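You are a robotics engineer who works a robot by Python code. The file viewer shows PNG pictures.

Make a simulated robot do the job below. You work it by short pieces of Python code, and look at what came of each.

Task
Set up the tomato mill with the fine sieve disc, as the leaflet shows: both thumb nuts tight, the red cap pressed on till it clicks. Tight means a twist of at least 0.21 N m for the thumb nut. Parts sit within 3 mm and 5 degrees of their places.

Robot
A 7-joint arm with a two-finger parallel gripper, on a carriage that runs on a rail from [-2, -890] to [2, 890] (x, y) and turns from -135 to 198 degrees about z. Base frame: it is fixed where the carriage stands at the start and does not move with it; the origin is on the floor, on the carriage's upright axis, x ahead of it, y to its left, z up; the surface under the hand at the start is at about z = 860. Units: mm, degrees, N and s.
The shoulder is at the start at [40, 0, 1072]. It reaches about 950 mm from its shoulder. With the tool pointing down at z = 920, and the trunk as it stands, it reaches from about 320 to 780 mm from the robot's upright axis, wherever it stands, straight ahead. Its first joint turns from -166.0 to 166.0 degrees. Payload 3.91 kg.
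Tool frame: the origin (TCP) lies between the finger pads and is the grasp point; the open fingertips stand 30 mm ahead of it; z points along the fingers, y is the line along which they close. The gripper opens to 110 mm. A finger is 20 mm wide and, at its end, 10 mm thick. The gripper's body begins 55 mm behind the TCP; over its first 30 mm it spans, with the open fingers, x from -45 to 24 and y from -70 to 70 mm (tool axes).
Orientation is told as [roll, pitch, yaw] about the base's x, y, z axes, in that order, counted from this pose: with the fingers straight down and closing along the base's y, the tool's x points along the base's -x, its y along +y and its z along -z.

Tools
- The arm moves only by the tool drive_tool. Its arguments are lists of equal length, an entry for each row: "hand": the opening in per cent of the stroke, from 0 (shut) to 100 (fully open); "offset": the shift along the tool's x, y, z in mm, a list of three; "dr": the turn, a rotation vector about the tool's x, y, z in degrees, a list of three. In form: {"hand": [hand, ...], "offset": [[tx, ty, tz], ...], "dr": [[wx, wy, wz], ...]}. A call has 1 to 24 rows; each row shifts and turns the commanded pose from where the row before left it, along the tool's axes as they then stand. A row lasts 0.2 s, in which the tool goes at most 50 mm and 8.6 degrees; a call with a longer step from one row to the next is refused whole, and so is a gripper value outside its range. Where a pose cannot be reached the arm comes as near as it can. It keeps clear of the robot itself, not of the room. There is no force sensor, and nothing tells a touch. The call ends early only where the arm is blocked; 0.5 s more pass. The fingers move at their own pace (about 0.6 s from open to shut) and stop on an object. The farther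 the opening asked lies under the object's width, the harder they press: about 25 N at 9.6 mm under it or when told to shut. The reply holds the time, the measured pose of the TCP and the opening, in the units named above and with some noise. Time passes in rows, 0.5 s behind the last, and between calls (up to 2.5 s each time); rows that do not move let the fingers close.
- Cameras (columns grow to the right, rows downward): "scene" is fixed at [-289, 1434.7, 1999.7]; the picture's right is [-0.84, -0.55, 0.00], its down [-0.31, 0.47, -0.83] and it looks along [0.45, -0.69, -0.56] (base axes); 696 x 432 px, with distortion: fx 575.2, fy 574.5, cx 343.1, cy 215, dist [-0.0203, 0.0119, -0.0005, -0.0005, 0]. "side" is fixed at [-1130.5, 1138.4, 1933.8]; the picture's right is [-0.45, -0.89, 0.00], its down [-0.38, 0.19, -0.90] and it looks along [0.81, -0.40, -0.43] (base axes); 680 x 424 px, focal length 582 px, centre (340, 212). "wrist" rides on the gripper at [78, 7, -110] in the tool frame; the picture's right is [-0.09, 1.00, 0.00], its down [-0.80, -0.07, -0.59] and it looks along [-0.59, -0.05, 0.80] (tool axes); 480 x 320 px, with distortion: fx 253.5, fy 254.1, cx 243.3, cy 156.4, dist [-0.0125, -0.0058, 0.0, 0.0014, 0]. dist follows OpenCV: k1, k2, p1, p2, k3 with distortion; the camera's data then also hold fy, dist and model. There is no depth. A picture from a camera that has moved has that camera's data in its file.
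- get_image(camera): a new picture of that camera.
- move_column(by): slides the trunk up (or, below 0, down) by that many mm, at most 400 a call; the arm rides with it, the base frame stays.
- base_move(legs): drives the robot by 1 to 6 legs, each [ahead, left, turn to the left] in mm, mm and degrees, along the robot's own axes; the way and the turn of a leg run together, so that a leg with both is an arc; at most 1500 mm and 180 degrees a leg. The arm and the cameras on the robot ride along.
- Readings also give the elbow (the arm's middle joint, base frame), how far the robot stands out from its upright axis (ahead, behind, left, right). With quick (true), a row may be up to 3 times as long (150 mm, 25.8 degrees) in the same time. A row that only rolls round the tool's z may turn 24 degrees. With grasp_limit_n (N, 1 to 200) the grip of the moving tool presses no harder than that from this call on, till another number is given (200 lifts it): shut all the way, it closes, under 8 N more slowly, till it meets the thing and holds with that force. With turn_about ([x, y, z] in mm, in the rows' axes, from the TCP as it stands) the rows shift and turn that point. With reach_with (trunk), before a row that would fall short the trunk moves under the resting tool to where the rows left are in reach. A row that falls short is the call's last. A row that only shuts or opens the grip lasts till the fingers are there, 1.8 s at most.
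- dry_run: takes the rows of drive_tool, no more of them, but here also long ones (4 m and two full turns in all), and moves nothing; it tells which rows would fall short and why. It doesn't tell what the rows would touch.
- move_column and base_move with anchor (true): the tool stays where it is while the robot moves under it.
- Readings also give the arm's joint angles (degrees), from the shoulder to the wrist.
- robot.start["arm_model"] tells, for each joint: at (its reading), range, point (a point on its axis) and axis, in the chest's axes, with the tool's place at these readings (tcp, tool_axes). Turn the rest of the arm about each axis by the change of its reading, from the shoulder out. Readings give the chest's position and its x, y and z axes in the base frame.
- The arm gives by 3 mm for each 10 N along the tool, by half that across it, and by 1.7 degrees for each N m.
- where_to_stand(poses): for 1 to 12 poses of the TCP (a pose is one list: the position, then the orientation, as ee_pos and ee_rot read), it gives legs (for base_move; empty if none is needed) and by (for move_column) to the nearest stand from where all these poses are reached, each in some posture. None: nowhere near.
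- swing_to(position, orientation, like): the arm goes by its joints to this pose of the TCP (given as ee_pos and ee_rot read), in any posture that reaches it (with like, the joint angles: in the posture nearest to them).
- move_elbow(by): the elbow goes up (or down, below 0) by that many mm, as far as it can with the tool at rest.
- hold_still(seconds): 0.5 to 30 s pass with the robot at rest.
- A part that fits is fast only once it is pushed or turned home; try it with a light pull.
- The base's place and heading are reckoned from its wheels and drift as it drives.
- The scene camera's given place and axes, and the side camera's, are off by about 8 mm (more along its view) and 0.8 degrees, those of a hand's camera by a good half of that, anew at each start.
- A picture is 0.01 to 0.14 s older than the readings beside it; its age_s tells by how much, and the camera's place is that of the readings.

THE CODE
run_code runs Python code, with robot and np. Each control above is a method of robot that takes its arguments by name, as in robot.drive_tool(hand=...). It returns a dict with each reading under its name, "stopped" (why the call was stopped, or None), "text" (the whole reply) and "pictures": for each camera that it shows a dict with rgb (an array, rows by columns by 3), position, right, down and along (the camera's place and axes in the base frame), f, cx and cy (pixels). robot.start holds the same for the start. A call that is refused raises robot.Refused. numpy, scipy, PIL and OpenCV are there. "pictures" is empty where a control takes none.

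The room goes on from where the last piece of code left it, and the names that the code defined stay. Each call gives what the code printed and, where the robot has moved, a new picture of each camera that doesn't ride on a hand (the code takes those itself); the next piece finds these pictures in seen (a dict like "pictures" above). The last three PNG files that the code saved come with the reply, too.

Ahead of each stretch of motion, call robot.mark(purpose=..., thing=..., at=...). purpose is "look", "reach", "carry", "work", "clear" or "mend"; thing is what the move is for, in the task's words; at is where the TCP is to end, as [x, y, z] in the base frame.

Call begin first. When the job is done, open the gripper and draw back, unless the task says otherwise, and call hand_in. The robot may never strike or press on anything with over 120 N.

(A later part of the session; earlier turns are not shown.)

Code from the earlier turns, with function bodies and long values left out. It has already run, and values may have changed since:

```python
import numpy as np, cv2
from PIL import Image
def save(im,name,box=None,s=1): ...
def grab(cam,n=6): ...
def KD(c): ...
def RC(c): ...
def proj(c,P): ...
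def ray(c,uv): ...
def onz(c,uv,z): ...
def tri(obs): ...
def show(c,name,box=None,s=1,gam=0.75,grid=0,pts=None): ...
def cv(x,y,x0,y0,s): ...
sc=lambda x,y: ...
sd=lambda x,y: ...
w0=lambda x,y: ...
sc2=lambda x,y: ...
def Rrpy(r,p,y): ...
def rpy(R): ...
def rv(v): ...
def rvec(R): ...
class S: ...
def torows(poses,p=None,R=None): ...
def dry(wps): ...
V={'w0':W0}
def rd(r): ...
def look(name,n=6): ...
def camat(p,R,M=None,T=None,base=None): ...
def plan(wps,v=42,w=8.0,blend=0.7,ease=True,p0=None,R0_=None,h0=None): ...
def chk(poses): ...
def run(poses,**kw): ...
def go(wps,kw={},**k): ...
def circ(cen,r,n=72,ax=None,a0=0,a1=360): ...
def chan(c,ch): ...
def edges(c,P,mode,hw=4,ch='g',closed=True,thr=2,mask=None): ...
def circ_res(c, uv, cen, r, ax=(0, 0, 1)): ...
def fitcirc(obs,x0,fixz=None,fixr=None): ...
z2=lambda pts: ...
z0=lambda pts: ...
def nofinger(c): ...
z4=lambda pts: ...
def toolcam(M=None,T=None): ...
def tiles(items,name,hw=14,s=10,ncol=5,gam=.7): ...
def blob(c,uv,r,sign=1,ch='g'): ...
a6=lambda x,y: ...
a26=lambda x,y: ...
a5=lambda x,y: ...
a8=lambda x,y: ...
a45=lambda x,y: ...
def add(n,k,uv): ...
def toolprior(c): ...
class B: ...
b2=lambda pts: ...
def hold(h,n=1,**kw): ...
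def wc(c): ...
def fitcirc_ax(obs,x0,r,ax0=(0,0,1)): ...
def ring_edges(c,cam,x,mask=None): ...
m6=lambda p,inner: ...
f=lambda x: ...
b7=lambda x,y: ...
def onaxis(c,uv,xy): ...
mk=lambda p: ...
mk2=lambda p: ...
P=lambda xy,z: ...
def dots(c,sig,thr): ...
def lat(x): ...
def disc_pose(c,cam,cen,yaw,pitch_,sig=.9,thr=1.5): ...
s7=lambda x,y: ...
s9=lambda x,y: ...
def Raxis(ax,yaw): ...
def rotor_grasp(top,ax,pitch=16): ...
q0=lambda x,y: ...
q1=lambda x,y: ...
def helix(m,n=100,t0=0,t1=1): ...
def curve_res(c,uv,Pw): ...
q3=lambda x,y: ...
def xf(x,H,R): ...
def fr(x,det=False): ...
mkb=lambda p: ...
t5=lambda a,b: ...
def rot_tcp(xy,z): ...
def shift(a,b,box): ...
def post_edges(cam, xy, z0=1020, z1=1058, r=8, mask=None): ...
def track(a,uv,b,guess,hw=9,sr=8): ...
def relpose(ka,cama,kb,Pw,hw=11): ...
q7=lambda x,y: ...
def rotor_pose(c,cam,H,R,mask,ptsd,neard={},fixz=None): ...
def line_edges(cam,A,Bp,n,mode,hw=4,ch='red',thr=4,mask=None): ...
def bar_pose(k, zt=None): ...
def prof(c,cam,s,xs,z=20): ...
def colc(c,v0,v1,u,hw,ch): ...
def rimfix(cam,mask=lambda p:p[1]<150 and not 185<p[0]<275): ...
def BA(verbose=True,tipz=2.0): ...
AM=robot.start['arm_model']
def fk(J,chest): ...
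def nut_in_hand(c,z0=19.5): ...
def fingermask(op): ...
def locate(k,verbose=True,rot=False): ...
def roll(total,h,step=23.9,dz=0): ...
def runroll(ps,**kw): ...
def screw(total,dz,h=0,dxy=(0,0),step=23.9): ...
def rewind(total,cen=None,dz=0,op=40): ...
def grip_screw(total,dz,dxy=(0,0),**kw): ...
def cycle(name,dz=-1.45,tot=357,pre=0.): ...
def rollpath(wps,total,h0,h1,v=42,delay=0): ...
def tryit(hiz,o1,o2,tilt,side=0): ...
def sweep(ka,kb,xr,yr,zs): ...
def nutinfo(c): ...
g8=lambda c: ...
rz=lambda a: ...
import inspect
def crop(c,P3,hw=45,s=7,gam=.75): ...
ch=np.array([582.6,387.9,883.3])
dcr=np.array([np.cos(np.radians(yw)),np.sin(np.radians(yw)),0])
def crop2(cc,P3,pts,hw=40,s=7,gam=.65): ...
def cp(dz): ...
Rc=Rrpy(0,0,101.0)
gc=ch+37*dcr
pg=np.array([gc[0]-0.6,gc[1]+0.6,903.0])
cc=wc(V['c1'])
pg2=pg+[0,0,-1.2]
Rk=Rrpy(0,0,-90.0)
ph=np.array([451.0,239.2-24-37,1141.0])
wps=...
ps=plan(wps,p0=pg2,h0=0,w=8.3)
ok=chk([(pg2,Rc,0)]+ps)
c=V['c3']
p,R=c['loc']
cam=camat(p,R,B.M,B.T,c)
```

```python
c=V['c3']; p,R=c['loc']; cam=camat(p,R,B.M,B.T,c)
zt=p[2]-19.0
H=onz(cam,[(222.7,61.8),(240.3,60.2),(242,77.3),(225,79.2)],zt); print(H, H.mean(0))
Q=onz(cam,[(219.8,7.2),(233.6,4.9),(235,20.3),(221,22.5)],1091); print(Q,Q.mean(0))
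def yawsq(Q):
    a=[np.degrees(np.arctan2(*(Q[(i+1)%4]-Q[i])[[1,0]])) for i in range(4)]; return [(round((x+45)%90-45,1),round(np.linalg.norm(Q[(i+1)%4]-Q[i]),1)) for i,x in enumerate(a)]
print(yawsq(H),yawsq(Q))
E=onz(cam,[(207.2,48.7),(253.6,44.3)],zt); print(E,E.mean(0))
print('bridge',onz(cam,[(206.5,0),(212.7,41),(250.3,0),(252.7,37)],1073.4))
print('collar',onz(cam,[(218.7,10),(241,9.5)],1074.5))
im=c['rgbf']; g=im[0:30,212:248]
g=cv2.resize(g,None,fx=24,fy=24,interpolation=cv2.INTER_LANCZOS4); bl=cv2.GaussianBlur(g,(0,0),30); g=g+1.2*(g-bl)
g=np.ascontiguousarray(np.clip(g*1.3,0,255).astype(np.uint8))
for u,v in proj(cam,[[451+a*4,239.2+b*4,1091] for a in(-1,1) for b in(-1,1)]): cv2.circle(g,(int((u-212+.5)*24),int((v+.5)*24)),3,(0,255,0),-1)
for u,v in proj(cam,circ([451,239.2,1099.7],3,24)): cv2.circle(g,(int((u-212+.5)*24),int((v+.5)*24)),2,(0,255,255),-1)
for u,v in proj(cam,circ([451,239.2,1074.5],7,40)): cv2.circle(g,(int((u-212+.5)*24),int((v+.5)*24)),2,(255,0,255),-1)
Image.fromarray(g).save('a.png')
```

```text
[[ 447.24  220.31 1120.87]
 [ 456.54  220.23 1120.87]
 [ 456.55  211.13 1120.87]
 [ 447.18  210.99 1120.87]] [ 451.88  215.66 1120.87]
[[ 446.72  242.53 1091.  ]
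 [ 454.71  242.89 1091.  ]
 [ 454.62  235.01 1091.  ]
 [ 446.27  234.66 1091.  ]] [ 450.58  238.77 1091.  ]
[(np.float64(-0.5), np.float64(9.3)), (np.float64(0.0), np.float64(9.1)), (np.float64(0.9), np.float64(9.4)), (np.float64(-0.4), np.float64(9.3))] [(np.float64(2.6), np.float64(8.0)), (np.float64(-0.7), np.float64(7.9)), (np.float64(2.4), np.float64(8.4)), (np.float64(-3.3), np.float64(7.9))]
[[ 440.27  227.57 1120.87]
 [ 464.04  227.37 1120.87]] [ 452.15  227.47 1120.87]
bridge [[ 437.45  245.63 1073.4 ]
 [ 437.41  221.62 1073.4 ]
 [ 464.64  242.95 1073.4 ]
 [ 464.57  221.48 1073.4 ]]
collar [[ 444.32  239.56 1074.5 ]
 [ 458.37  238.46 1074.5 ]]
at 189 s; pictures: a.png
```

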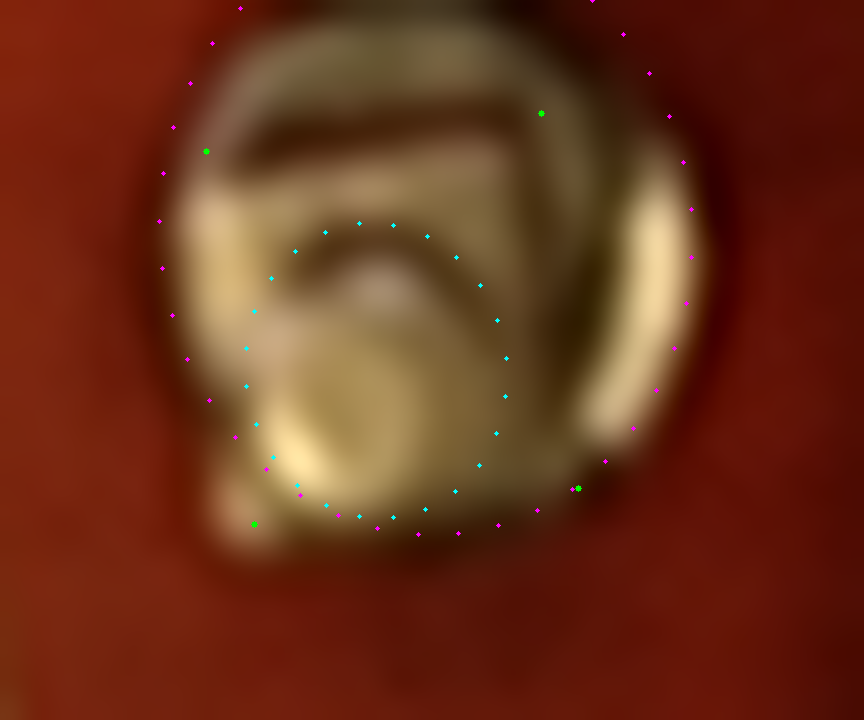

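```python
Rk=Rrpy(0,0,-88.5)
p1=np.array([450.6,201.1,1137.0])
ps=plan([(p1+[0,-3,1.5],Rk,0,14),(p1,Rk,0,8)],blend=0.4); run(ps)
def crankview(k,f='a.png'):
    c=look(k,6); p,R=locate(k); cam=camat(p,R,B.M,B.T,c)
    hp=onz(cam,[(222.7,61.8),(240.3,60.2),(242,77.3),(225,79.2)],p[2]-19).mean(0); print('hole (if not shifted)',hp)
    show(c,f,(200,25,265,95),13,gam=.85,grid=5)
    return cam
cam=crankview('c4'); print(proj(cam,[[450.5,238.6,1099.7],[450.5,235.6,1099.7],[450.5,234.6,1091]]))
```

```text
t 189.6 pos [450.7, 201.0, 1137.2] rot [-0.1, 0.2, -88.7] open 23.5 J [123.4, -53.4, 68.5, 102.2, 49.2, 99.5, 32.3] stop None
   cmd [ 450.6  201.1 1137. ] [  0.    0.  -88.5] err [ 0.1 -0.1  0.2] [ 0.2  0.1 -0.2]
c4 vision [ 451.17  201.6  1136.73] sd [0.2  0.26 0.15] rot [ -0.18   0.27 -88.68] | reading [ 450.54  200.93 1137.13] | cmd [ 450.6  201.1 1137. ] n 90 []
hole (if not shifted) [ 450.19  238.46 1117.73]
[[234.01  59.96]
 [234.47  65.09]
 [234.99  62.57]]
at 190 s; pictures: scene, side, a.png
```

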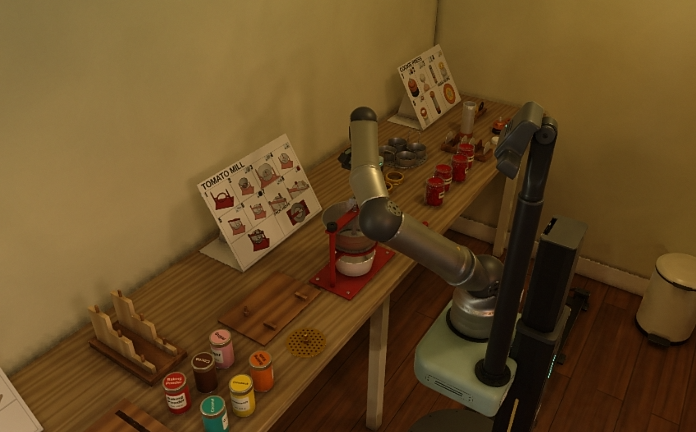

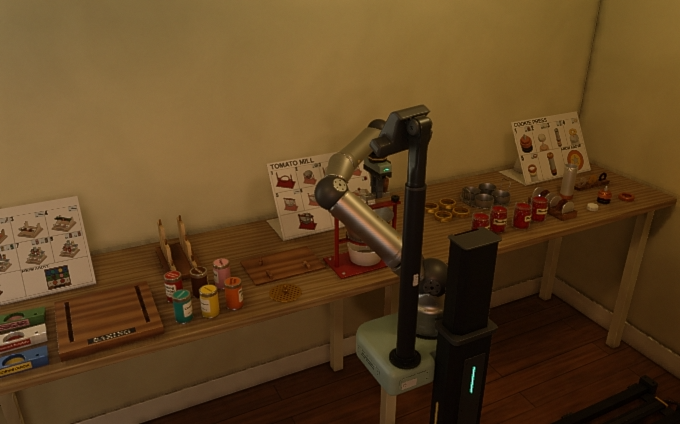

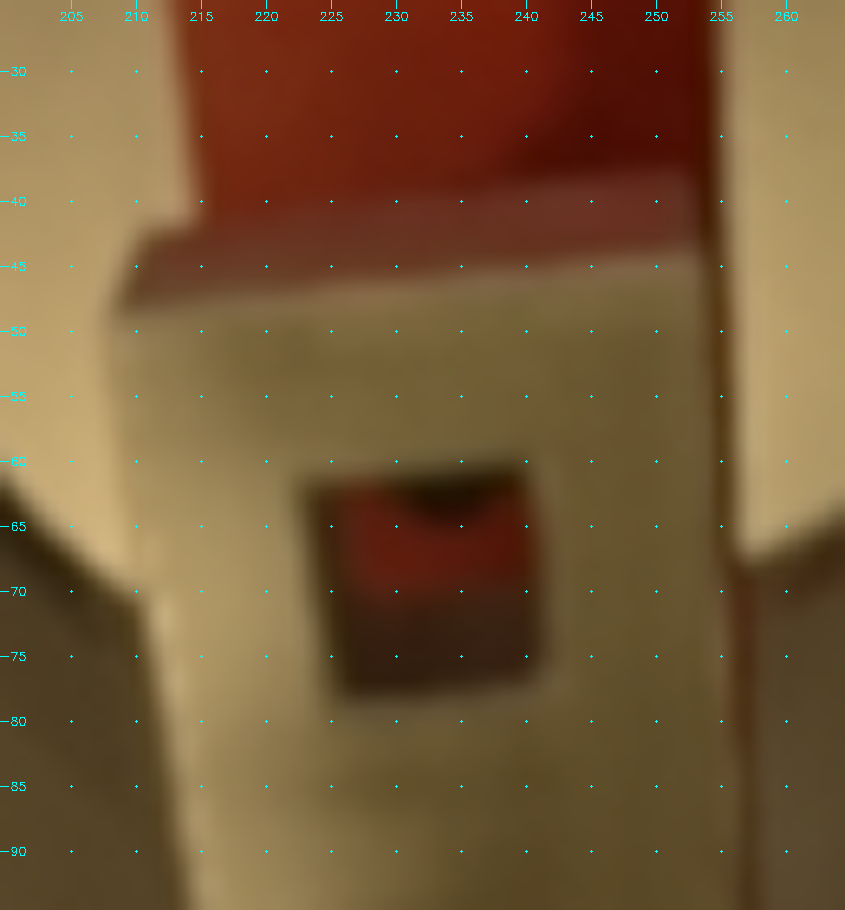

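```python
p2=np.array([450.7,201.1,1121.5])
run(plan([(p2,Rk,0,3.5)],blend=0.4))
cam=crankview('c5'); print(proj(cam,[[450.5,238.6,1099.7],[450.5,235.6,1099.7],[450.5,234.6,1091]]))
```

```text
t 191.0 pos [450.9, 201.5, 1121.8] rot [-0.1, 0.1, -88.7] open 23.5 J [123.0, -54.1, 69.5, 104.3, 49.9, 97.7, 31.9] stop None
   cmd [ 450.7  201.1 1121.5] [  0.    0.  -88.5] err [0.2 0.4 0.3] [ 0.1  0.1 -0.2]
c5 vision [ 450.78  202.17 1121.44] sd [0.18 0.24 0.13] rot [ -0.19   0.2  -88.72] | reading [ 450.53  201.85 1121.71] | cmd [ 450.7  201.1 1121.5] n 92 []
hole (if not shifted) [ 449.83  239.02 1102.44]
[[233.96  68.88]
 [234.46  74.35]
 [235.02  71.12]]
at 191 s; pictures: scene, side, a.png
```

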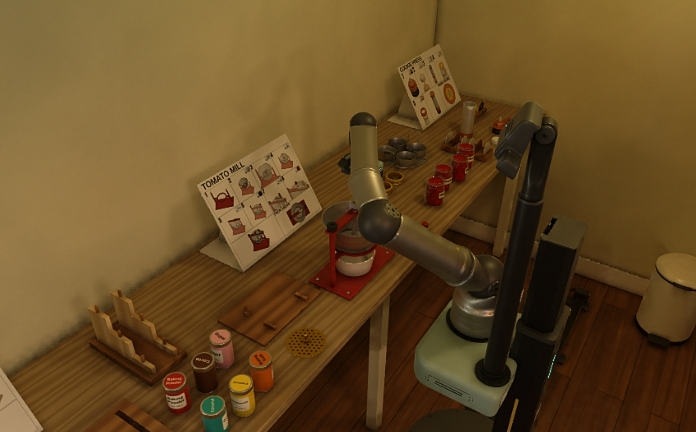

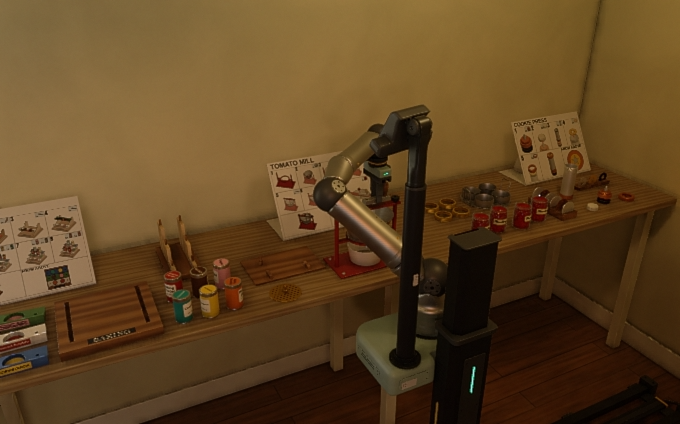

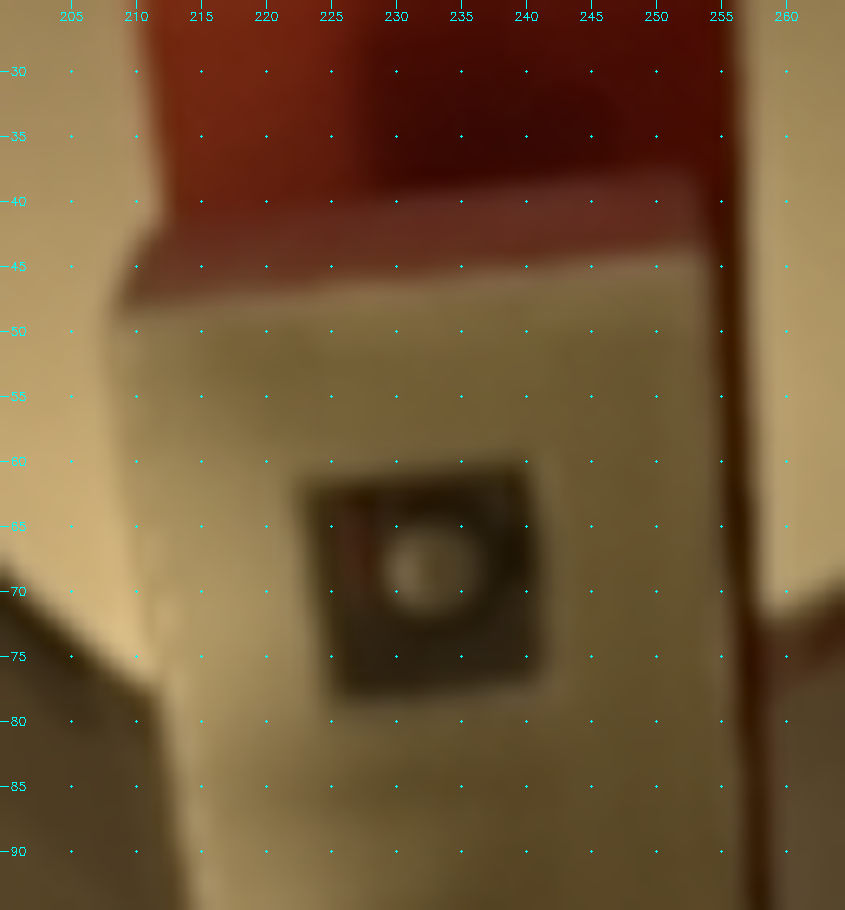

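```python
p3=np.array([450.8,200.9,1107.3])
run(plan([(p3,Rk,0,3.5)],blend=0.4))
cam=crankview('c6'); print(proj(cam,[[450.2,238.8,1099.7],[450.2,238.8,1091]]))
```

```text
t 192.3 pos [453.3, 200.9, 1108.9] rot [-0.1, 0.3, -88.7] open 23.5 J [123.3, -55.1, 70.3, 105.6, 51.1, 96.7, 31.2] stop None
   cmd [ 450.8  200.9 1107.3] [  0.    0.  -88.5] err [2.5 0.  1.6] [ 0.3   0.11 -0.2 ]
c6 vision [ 452.1   201.71 1108.19] sd [0.17 0.22 0.11] rot [ -0.12   0.41 -88.7 ] | reading [ 451.76  200.95 1107.97] | cmd [ 450.8  200.9 1107.3] n 92 []
hole (if not shifted) [ 451.15  238.59 1089.19]
[[229.89  76.04]
 [230.57  70.59]]
at 192 s; pictures: scene, side, a.png
```

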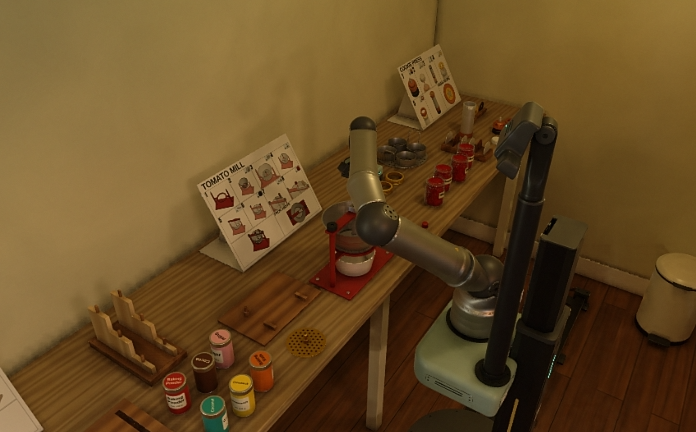

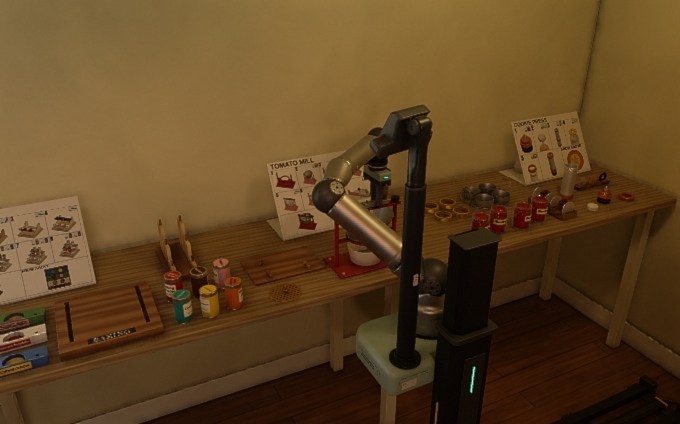

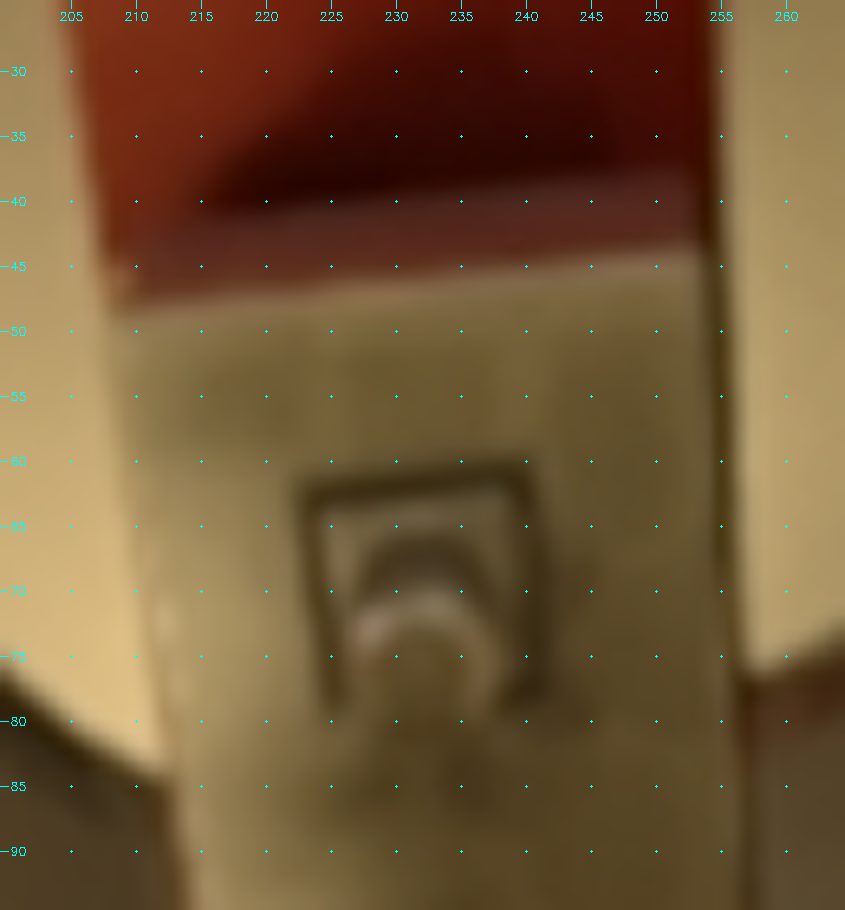

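```python
robot.mark(purpose='work',thing='crank',at=[450.5,200.9,1105.3])
p4=np.array([450.4,200.9,1105.3])
run([((p3+p4)/2,Rk,0),(p4,Rk,0)])
V_=look('c7',6); V_['loaded']=True
p,R=locate('c7'); show(V_,'a.png',(200,25,265,95),13,gam=.85,grid=5)
```

```text
t 192.9 pos [453.1, 200.9, 1108.4] rot [0.0, 0.4, -88.7] open 23.5 J [123.3, -55.1, 70.4, 105.7, 51.2, 96.7, 31.2] stop None
   cmd [ 450.4  200.9 1105.3] [  0.    0.  -88.5] err [2.7 0.  3.1] [ 0.4   0.01 -0.2 ]
c7 vision [ 451.92  201.71 1107.67] sd [0.17 0.22 0.11] rot [ -0.06   0.54 -88.7 ] | reading [ 452.27  200.98 1107.85] | cmd [ 450.4  200.9 1105.3] n 92 []
at 193 s; pictures: scene, side, a.png
```

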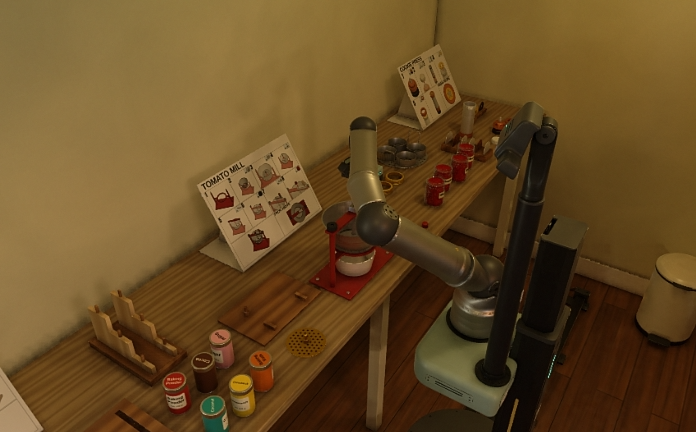

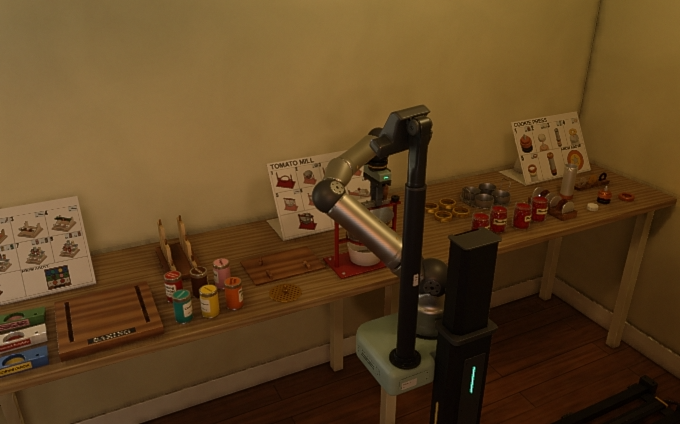

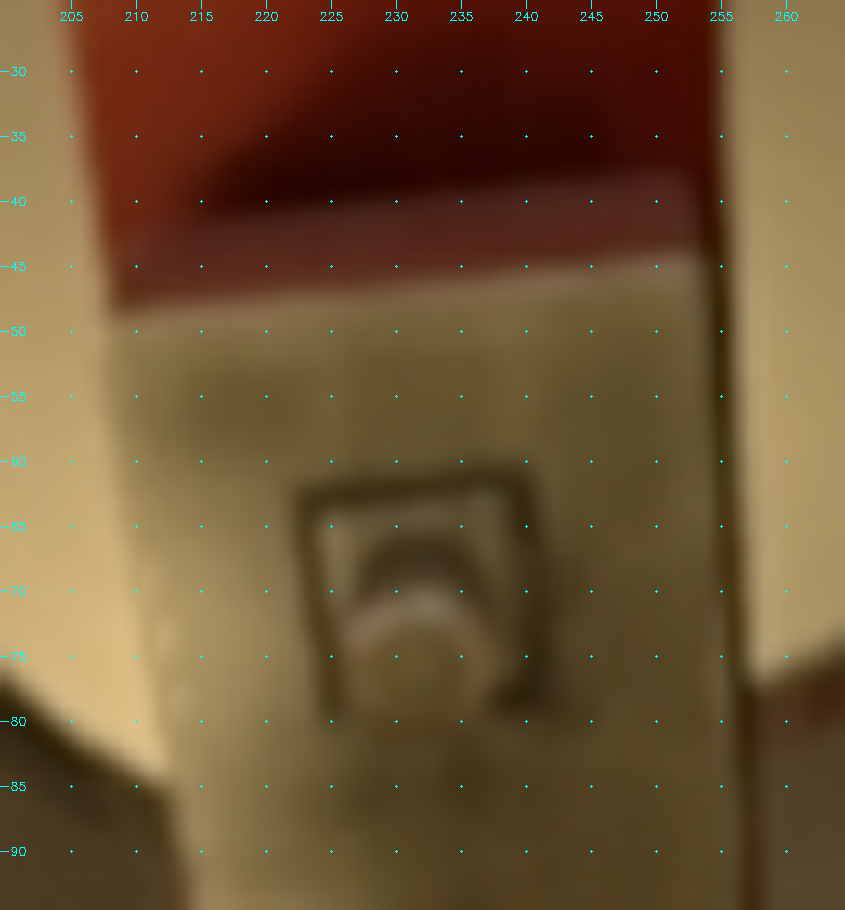

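```python
sc=grab('scene',6); sd=grab('side',6)
SC=dict(B.cam['SC']); SC['rgbf']=sc['rgbf']; SD=dict(B.cam['SD']); SD['rgbf']=sd['rgbf']
capg=np.array([367,-82,870.])
ims=[crop(SC,capg,40,7),crop(SD,capg,40,7)]
c1=dict(B.cam['SC']); c2=dict(B.cam['SD'])
ims+=[crop(c1,capg,40,7),crop(c2,capg,40,7)]
Image.fromarray(np.vstack([np.hstack(ims[:2]),np.hstack(ims[2:])])).save('a.png')
cand=[]
for k in V:
    cc=B.cam.get(k) or wc(V[k]); uv=proj(cc,capg)[0]
    if 5<uv[0]<475 and 3<uv[1]<200 and (capg-cc['position'])@cc['along']>0: cand.append((k,uv.round(),(cc['position']-capg).round()))
for x in cand: print(x)
print(proj(SC,capg),proj(SD,capg))
```

```text
('w5', array([349.,  23.]), array([-18., -32., 177.]))
('r0', array([310., 198.]), array([ 47., 580., 334.]))
('b5', array([262.,  28.]), array([ 74., 243., 337.]))
('n4', array([113., 110.]), array([ 29., 265., 361.]))
('c3', array([213., 181.]), array([ 94., 338., 388.]))
('c4', array([212., 190.]), array([ 91., 362., 385.]))
('c5', array([211., 195.]), array([ 91., 363., 369.]))
[[424.14 224.55]] [[451.9 248.9]]
at 193 s; pictures: a.png
```

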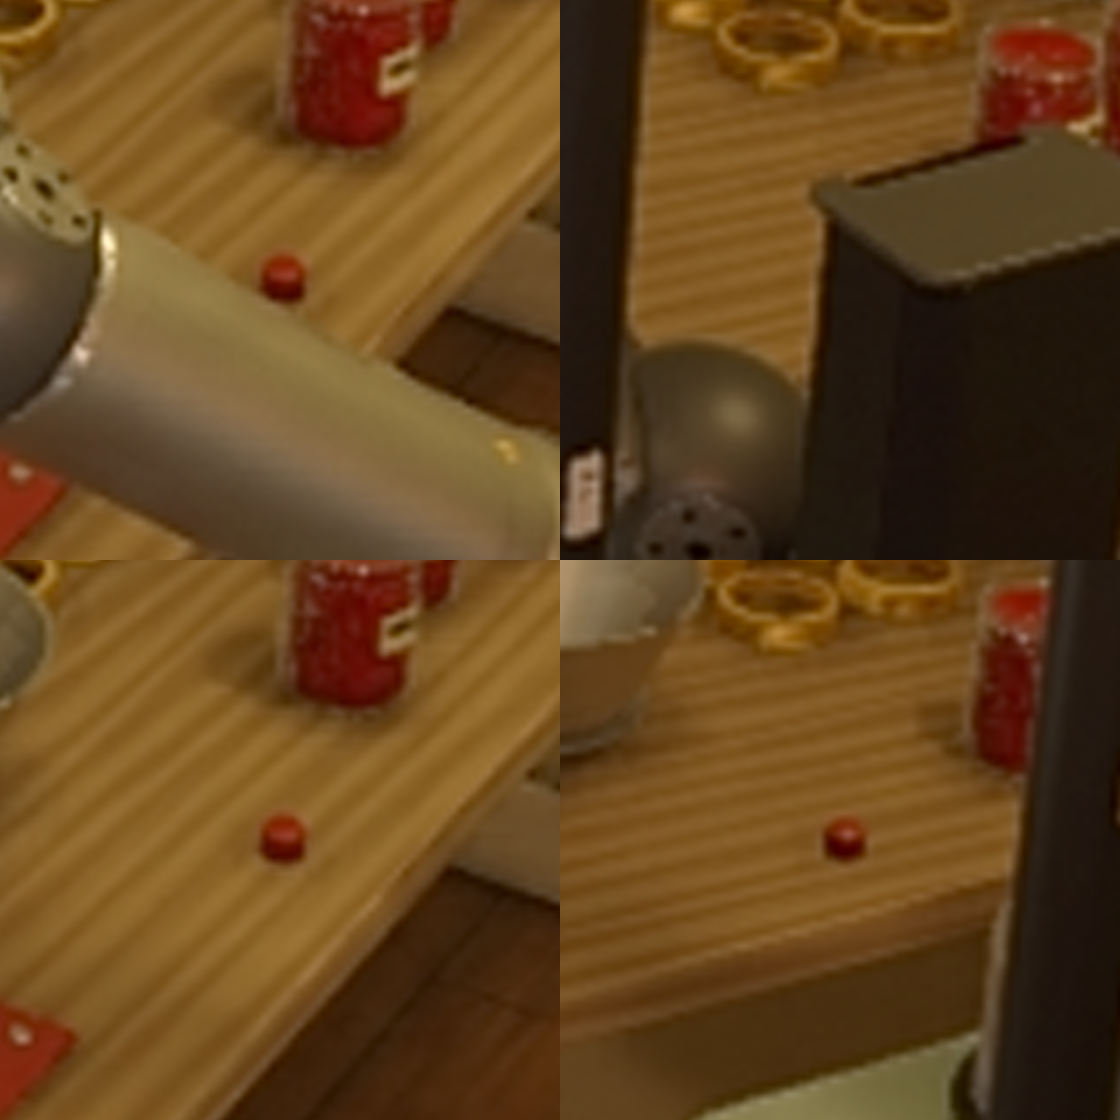

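```python
cw5=B.cam.get('w5') or wc(V['w5']); cn4=B.cam.get('n4') or wc(V['n4']); cb5=B.cam.get('b5') or wc(V['b5'])
show(cw5,'a.png',(320,0,380,50),14,grid=5)
show(cn4,'b.png',(60,70,200,200),7,grid=10)
uvSC=(424.14-40+283/7,224.55-40+(839-560)/7); uvSD=(451.9-40+(845-560)/7,248.9-40+(839-560)/7)
print(tri([(c1,uvSC),(c2,uvSD)]), tri([(c1,uvSC),(c2,uvSD),(cw5,(349,20))]))
print('jar base centre',onz(c1,(424.14-40+350/7,224.55-40+(685-560)/7),861), 'near edge',onz(c1,(424.14-40+350/7,224.55-40+(718-560)/7),861))
show(SC,'c.png',(405,160,475,235),12,grid=10)
```

```text
(array([366.61, -84.76, 869.68]), [array([ 0. , -0.1]), array([-0.1,  0.1])]) (array([366.76, -84.21, 870.  ]), [array([-0.1, -0.1]), array([-0.2,  0. ]), array([ 1.5, -1. ])])
jar base centre [ 406.11 -242.02  861.  ] near edge [ 392.15 -213.39  861.  ]
at 193 s; pictures: a.png, b.png, c.png
```

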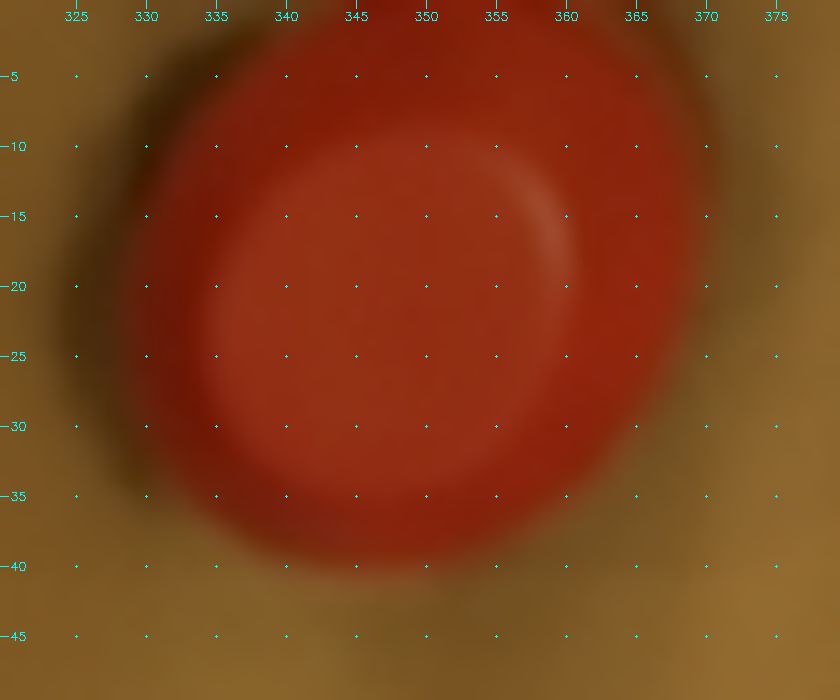

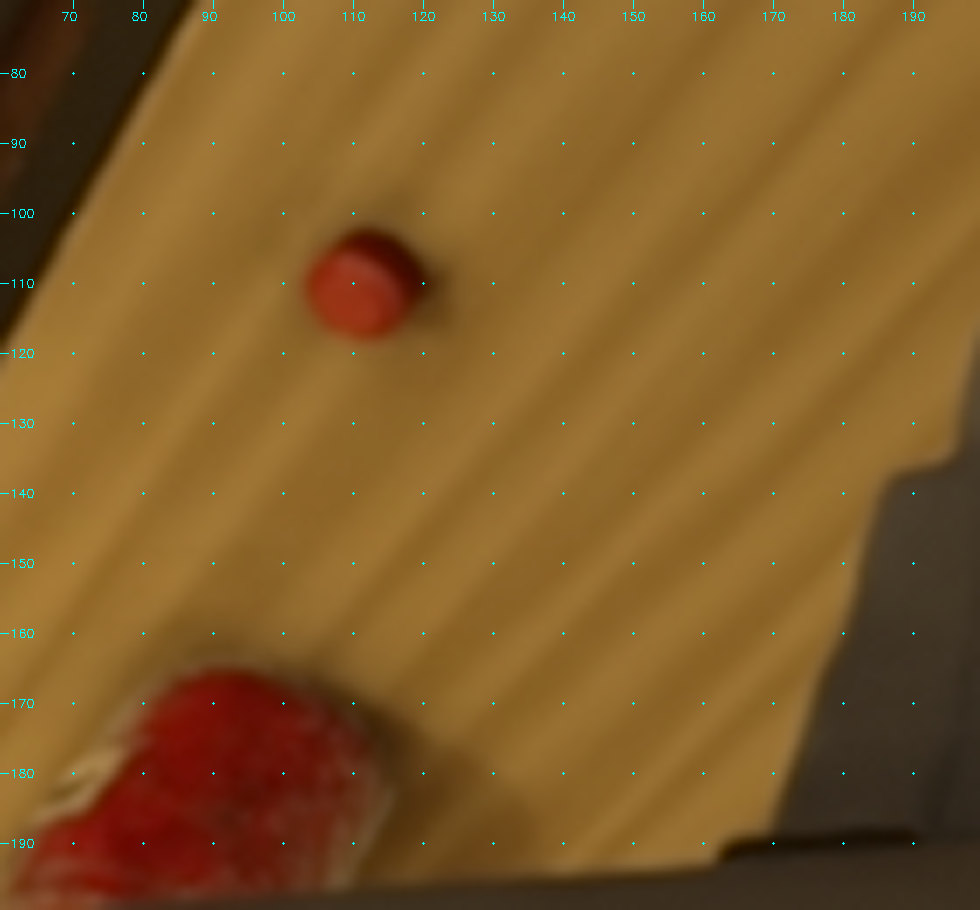

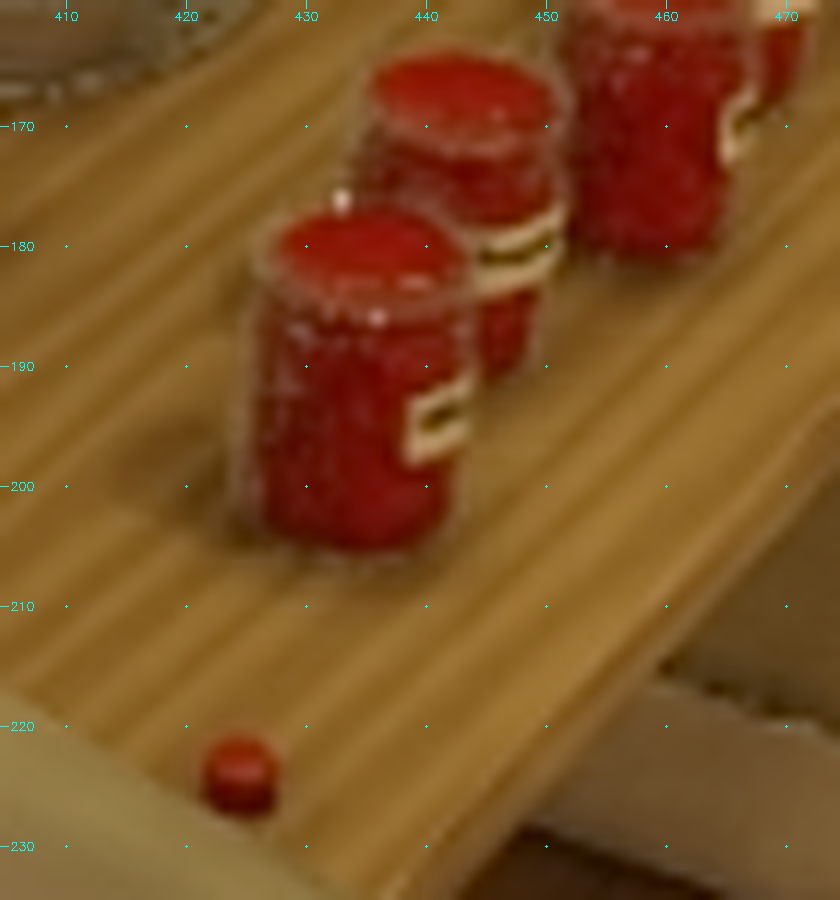

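```python
T_,res=tri([(cw5,(347.3,21.8)),(cn4,(109.7,111.7))]); print(T_,res)
for z in (872,876,880):
    print(z,onz(cw5,(347.3,21.8),z),onz(cn4,(109.7,111.7),z), 'flat top d',np.linalg.norm(onz(cw5,(334,23),z)-onz(cw5,(360.7,19),z)), 'outer',np.linalg.norm(onz(cw5,(328,23),z-4)-onz(cw5,(370,16),z-4)))
print('near bottom edge n4',onz(cn4,(114.5,102.8),861))
cap=np.array([365.6,-84.0])
Rk2=Rrpy(0,0,-90)
wps=[(P(p4[:2],1109),Rk,40,6),(P(p4[:2],1190),Rk,40),((400,90,1185),Rk2,40),((367,-70,1060),Rk2,40),(P(cap,950),Rk2,40,32)]
ps=plan(wps); chk(ps)
r=dry([(w[0],w[1]) for w in wps]+[(P(cap,892),Rk2)]); print(r['text'])
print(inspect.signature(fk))
```

```text
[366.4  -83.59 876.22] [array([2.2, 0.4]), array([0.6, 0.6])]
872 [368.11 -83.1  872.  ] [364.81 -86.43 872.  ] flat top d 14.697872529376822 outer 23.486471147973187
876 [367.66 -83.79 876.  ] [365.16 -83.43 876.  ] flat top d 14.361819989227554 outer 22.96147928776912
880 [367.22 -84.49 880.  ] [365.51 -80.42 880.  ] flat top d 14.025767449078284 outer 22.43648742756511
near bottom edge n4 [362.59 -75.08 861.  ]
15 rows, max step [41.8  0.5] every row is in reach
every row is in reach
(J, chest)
at 193 s; pictures: scene, side
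```

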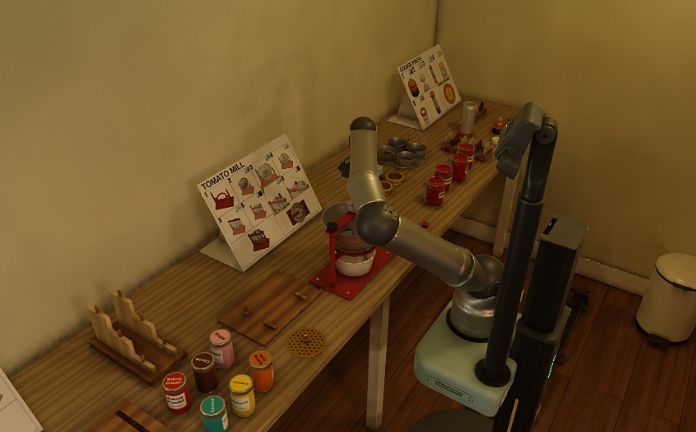

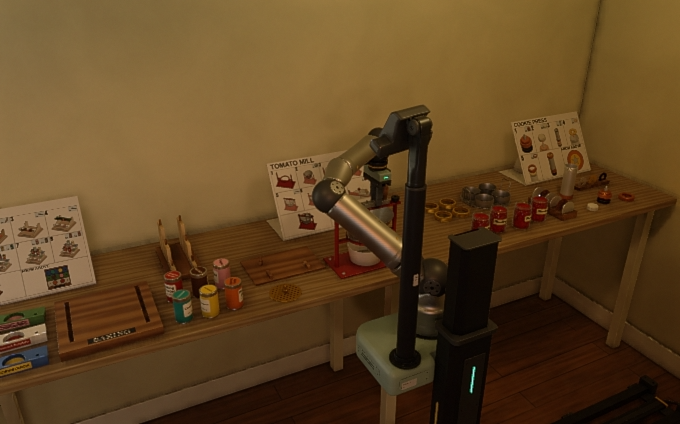

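```python
def fk2(J,chest):
    pts=[np.array(p,float) for p in AM['point']]+[np.array(AM['tcp'],float)]; axs=[np.array(a,float)/np.linalg.norm(a) for a in AM['axis']]; R=np.array(AM['tool_axes']).T
    for i in range(7):
        Rj=rv(axs[i]*(J[i]-AM['at'][i])); R=Rj@R
        for j in range(i+1,8): pts[j]=pts[i]+Rj@(pts[j]-pts[i])
        for j in range(i+1,7): axs[j]=Rj@axs[j]
    return np.array(pts)+chest,np.array(axs),R
def ikstep(J,chest,p,R):
    J=np.array(J,float)
    for it in range(30):
        pts,axs,Rn=fk2(J,chest); e=np.r_[p-pts[7],np.radians(rvec(R@Rn.T))*300]
        if np.linalg.norm(e)<.05: break
        A=np.array([np.r_[np.cross(axs[i],pts[7]-pts[i]),axs[i]*300] for i in range(7)]).T
        J+=np.degrees(np.linalg.pinv(A)@e)*.7
    return J
obs_=np.vstack([circ([451.8,239.9,1049],96,60),circ([451,124.5,1091],15,8),circ([451,354,1091],15,8),circ([451,169,1139],11,8),[[451,y,1089] for y in range(110,370,10)]])
def segd(a,b,Q):
    t=np.clip((Q-a)@(b-a)/((b-a)@(b-a)),0,1); return np.linalg.norm(Q-a-t[:,None]*(b-a),axis=1).min()
def sim(ps,J=None,chest=None,every=2):
    J=S.last['joint angles'] if J is None else J; chest=np.array(S.last['chest position'])
    for i,(p,R,h) in enumerate(ps):
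        J=ikstep(J,chest,p,R); pts=fk2(J,chest)[0]
        if i%every==0 or i==len(ps)-1: print(p.round(),J.round(),'elbow',pts[3].round(),'d upper %.0f fore %.0f'%(segd(pts[2],pts[3],obs_),min(segd(pts[3],pts[4],obs_),segd(pts[4],pts[5],obs_))))
    return J
print(fk2(S.last['joint angles'],np.array(S.last['chest position']))[0])
ps=plan(wps+[(P(cap,892),Rk2,40)]); sim(ps)
print('check against real run')
Jt=sim(plan([(P(pg[:2],1015),Rc,0),((560,390,1135),Rrpy(0,0,72),0),((505,285,1165),Rrpy(0,0,-10),0),((455,185,1150),Rrpy(0,0,-82),0),(ph,Rk2,0,20)],p0=pg2,R0_=Rc),J=[127.3,-49.4,126.5,91.4,43.8,62.2,-113.7],every=100)
```

```text
[[  40.1   249.7   862.6 ]
 [  40.1   249.7  1022.6 ]
 [  91.46  327.78 1087.82]
 [ 236.98  484.59 1250.44]
 [ 321.92  406.08 1286.78]
 [ 452.87  201.01 1313.67]
 [ 452.82  201.48 1243.67]
 [ 452.64  202.46 1108.68]]
[ 450.  201. 1115.] [123. -55.  70. 105.  51.  97.  31.] elbow [ 235.  484. 1252.] d upper 264 fore 182
[ 447.  194. 1172.] [125. -51.  67.  98.  47. 103.  33.] elbow [ 231.  465. 1273.] d upper 266 fore 236
[ 421.  137. 1187.] [130. -47.  66.  98.  43. 101.  27.] elbow [ 238.  433. 1293.] d upper 261 fore 246
[ 396.   67. 1166.] [138. -44.  70. 101.  41.  96.  20.] elbow [ 253.  393. 1306.] d upper 252 fore 235
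[ 382.    4. 1118.] [149. -43.  78. 104.  42.  88.  13.] elbow [ 275.  350. 1306.] d upper 236 fore 211
[ 370.  -54. 1068.] [161. -44.  87. 104.  44.  82.   7.] elbow [ 300.  300. 1298.] d upper 216 fore 190
[ 366.  -76. 1010.] [167. -47.  94. 107.  49.  76.   3.] elbow [ 320.  277. 1280.] d upper 197 fore 159
[366. -83. 947.] [171. -51. 100. 111.  54.  69.  -1.] elbow [ 340.  262. 1258.] d upper 176 fore 123
[366. -84. 892.] [173. -54. 106. 113.  60.  64.  -4.] elbow [ 356.  250. 1237.] d upper 150 fore 93
check against real run
[575. 425. 925.] [ 127.  -48.  125.   91.   42.   64. -113.] elbow [ 241.  469. 1262.] d upper 262 fore 113
[ 451.  178. 1141.] [127. -54.  68. 101.  50. 100.  30.] elbow [ 250.  466. 1257.] d upper 254 fore 203
at 193 s; pictures: none, as the robot has not moved
```

```python
def sim(ps,J=None,chest=None,every=2):
    J=S.last['joint angles'] if J is None else J; chest=np.array(S.last['chest position']) if chest is None else chest
    for i,(p,R,h) in enumerate(ps):
        J=ikstep(J,chest,p,R); pts=fk2(J,chest)[0]
        if i%every==0 or i==len(ps)-1: print(p.round(),J.round(),'elbow',pts[3].round(),'d upper %.0f fore %.0f'%(segd(pts[2],pts[3],obs_),min(segd(pts[3],pts[4],obs_),segd(pts[4],pts[5],obs_))))
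    return J
J1=sim(plan([(P(p4[:2],1190),Rk2,40)]),every=10)
for dy in(-250,-290):
    print(dy)
    chs=np.array(S.last['chest position'])+[0,dy,0]
    sim(plan([((380,-80,1100),Rk2,40),(P(cap,980),Rk2,40),(P(cap,892),Rk2,40)],p0=P(p4[:2]+[0,dy],1190)),J=J1,chest=chs,every=3)
print([n for n in dir(robot) if not n.startswith('_')])
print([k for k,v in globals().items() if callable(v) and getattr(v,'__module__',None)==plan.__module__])
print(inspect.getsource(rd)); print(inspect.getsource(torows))
```

```text
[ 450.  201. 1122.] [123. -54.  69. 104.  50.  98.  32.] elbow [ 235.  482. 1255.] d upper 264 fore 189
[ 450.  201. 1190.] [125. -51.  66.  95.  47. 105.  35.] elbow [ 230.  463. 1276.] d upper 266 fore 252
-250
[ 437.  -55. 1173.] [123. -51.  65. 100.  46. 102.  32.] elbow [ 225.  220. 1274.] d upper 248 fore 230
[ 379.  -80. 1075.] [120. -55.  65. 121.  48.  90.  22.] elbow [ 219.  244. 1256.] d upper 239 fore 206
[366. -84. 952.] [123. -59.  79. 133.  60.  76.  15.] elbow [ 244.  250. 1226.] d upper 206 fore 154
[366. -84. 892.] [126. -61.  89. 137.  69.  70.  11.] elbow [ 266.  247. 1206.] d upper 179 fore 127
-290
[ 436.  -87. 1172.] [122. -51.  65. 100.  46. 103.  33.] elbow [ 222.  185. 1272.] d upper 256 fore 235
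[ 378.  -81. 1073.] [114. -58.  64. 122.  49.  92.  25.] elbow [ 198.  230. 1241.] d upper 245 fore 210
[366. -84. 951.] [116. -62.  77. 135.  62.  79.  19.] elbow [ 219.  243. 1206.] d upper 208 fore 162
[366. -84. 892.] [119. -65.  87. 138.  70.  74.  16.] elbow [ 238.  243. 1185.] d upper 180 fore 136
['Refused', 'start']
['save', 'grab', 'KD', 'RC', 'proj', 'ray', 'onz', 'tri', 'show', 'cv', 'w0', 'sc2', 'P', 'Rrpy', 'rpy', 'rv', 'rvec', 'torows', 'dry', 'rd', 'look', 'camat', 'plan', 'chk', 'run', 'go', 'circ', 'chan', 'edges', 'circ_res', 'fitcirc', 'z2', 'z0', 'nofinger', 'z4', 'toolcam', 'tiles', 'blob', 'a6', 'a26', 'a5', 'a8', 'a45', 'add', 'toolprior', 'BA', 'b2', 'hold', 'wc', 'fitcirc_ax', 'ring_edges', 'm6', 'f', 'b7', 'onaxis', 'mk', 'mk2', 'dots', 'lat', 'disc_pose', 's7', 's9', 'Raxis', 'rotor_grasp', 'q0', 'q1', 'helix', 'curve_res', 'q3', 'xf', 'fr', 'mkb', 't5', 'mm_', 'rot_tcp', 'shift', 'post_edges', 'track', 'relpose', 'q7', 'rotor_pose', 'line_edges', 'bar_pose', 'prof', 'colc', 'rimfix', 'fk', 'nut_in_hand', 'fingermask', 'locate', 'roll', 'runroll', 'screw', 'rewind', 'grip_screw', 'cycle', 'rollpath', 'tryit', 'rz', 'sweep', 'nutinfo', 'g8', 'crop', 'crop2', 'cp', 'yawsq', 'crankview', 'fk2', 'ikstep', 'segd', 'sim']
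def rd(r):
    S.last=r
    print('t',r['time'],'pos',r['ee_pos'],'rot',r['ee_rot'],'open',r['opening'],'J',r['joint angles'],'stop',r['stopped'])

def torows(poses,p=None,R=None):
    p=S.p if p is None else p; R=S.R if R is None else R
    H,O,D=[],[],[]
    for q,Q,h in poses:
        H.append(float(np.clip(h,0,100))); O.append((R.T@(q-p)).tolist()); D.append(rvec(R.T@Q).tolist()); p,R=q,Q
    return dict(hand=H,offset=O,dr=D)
at 193 s; pictures: none, as the robot has not moved
```

```python
robot.mark(purpose='clear',thing='crank',at=[450.5,201,1190])
p5=np.array([451.0,200.9,1107.8])
ps=[(p5,Rk,40)]*2+plan([(P(p5[:2],1130),Rk,40,20),(P(p5[:2],1190),Rk2,40)],p0=p5,h0=40,blend=0.5)
run(ps); look('c8',6); show(V['c8'],'a.png',(140,0,340,200),5,gam=.85)
locate('c8')
robot.mark(purpose='reach',thing='red cap',at=[366.3,-83.7,893])
ch0=np.array(S.last['chest position']); hd0=S.last['robot x, y, heading']
r=robot.base_move(legs=[[0,-285,0]]); rd(r); print(r['text'])
dch=np.array(r['chest position'])-ch0; print(dch,hd0,r['robot x, y, heading'], np.array(r['ee_pos'])-S.p)
```

```text
t 194.5 pos [452.6, 201.9, 1191.2] rot [-0.2, -0.3, -90.1] open 44.2 J [122.7, -46.6, 68.8, 94.2, 43.6, 102.2, 39.3] stop None
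   cmd [ 451.   200.9 1190. ] [  0.   0. -90.] err [1.6 1.  1.2] [-0.3  0.2 -0.1]
c8 vision [ 452.47  202.53 1190.91] sd [0.26 0.33 0.24] rot [ -0.23  -0.15 -90.11] | reading [ 452.55  201.63 1190.88] | cmd [ 451.   200.9 1190. ] n 94 []
t 196.7 pos [451.9, -86.5, 1189.6] rot [-0.2, -0.1, -90.3] open 44.2 J [122.7, -46.6, 68.8, 94.3, 43.6, 102.2, 39.2] stop None
time: 196.7
ee_pos: [451.9, -86.5, 1189.6]
ee_rot: [-0.2, -0.1, -90.3]
opening: 44.2
joint angles: [122.7, -46.6, 68.8, 94.3, 43.6, 102.2, 39.2]
elbow: [213.9, 167.3, 1294.2]
trunk travel left (down, up): [-467.0, 123.0]
robot x, y, heading: [1.8, -40.8, -0.2]
stands out: [509.0, 209.0, 1137.0, 1063.0]
chest position: [0.1, -36.9, 1021.8]
chest axes: [[1.0, -0.0056, 0.0001], [0.0056, 1.0, -0.0001], [-0.0001, 0.0001, 1.0]]
[  -0.6 -286.7   -1.4] [1.0, 248.0, -0.1] [1.8, -40.8, -0.2] [   0.9 -287.4   -0.4]
at 197 s; pictures: scene, side, a.png
```

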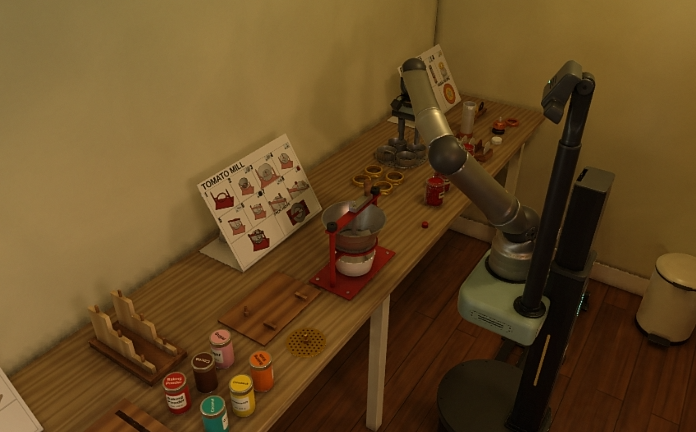

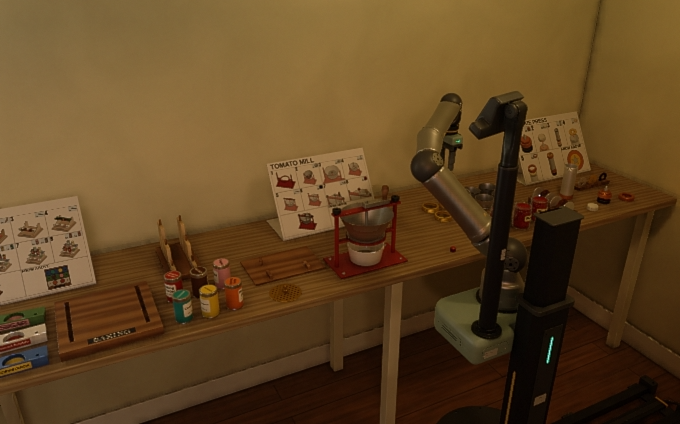

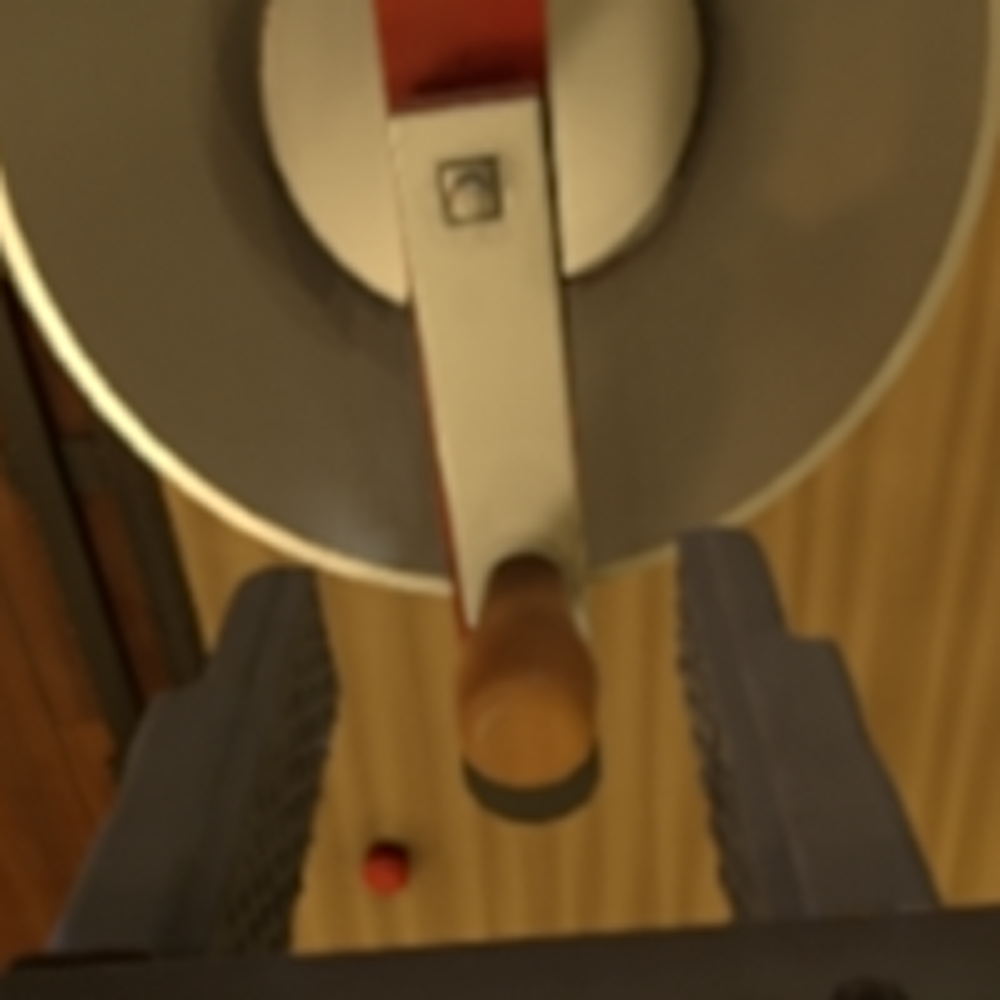

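```python
S.p=S.p+np.array([-0.3,-287.8,0]); S.R=rv([0,0,-0.2])@S.R
look('k0',5)
cap=np.array([366.3,-83.7])
ps=plan([((385,-84,1090),Rk2,40),(P(cap,990),Rk2,40),(P(cap,935),Rk2,40,30)]); sim(ps,every=3)
if chk(ps): run(ps)
print(S.last['elbow'])
look('k1',6); show(V['k1'],'a.png',(160,40,320,200),6,gam=.85,grid=10); show(V['k0'],'b.png',(0,0,480,320),2)
print(proj(wc(V['k1']),P(cap,876)),proj(wc(V['k0']),P(cap,876)))
```

```text
[ 439.  -86. 1173.] [121. -47.  68.  99.  44. 100.  37.] elbow [ 207.  177. 1290.] d upper 275 fore 254
[ 386.  -84. 1079.] [113. -52.  66. 120.  46.  88.  30.] elbow [ 184.  216. 1269.] d upper 271 fore 228
[367. -84. 974.] [114. -55.  76. 133.  55.  76.  23.] elbow [ 198.  229. 1246.] d upper 249 fore 188
[366. -84. 935.] [116. -56.  82. 136.  61.  72.  21.] elbow [ 211.  229. 1236.] d upper 234 fore 170
9 rows, max step [38.1  0.1] every row is in reach
t 199.5 pos [366.1, -82.4, 937.1] rot [-0.2, -0.2, -90.3] open 44.2 J [115.0, -56.7, 81.9, 135.6, 60.2, 71.9, 21.9] stop None
   cmd [366.3 -83.7 935. ] [  0.   0. -90.] err [-0.2  1.3  2.1] [-0.2  0.2 -0.3]
[204.5, 231.4, 1236.6]
[[241.16 103.1 ]] [[187.75  37.65]]
at 200 s; pictures: scene, side, a.png, b.png
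```

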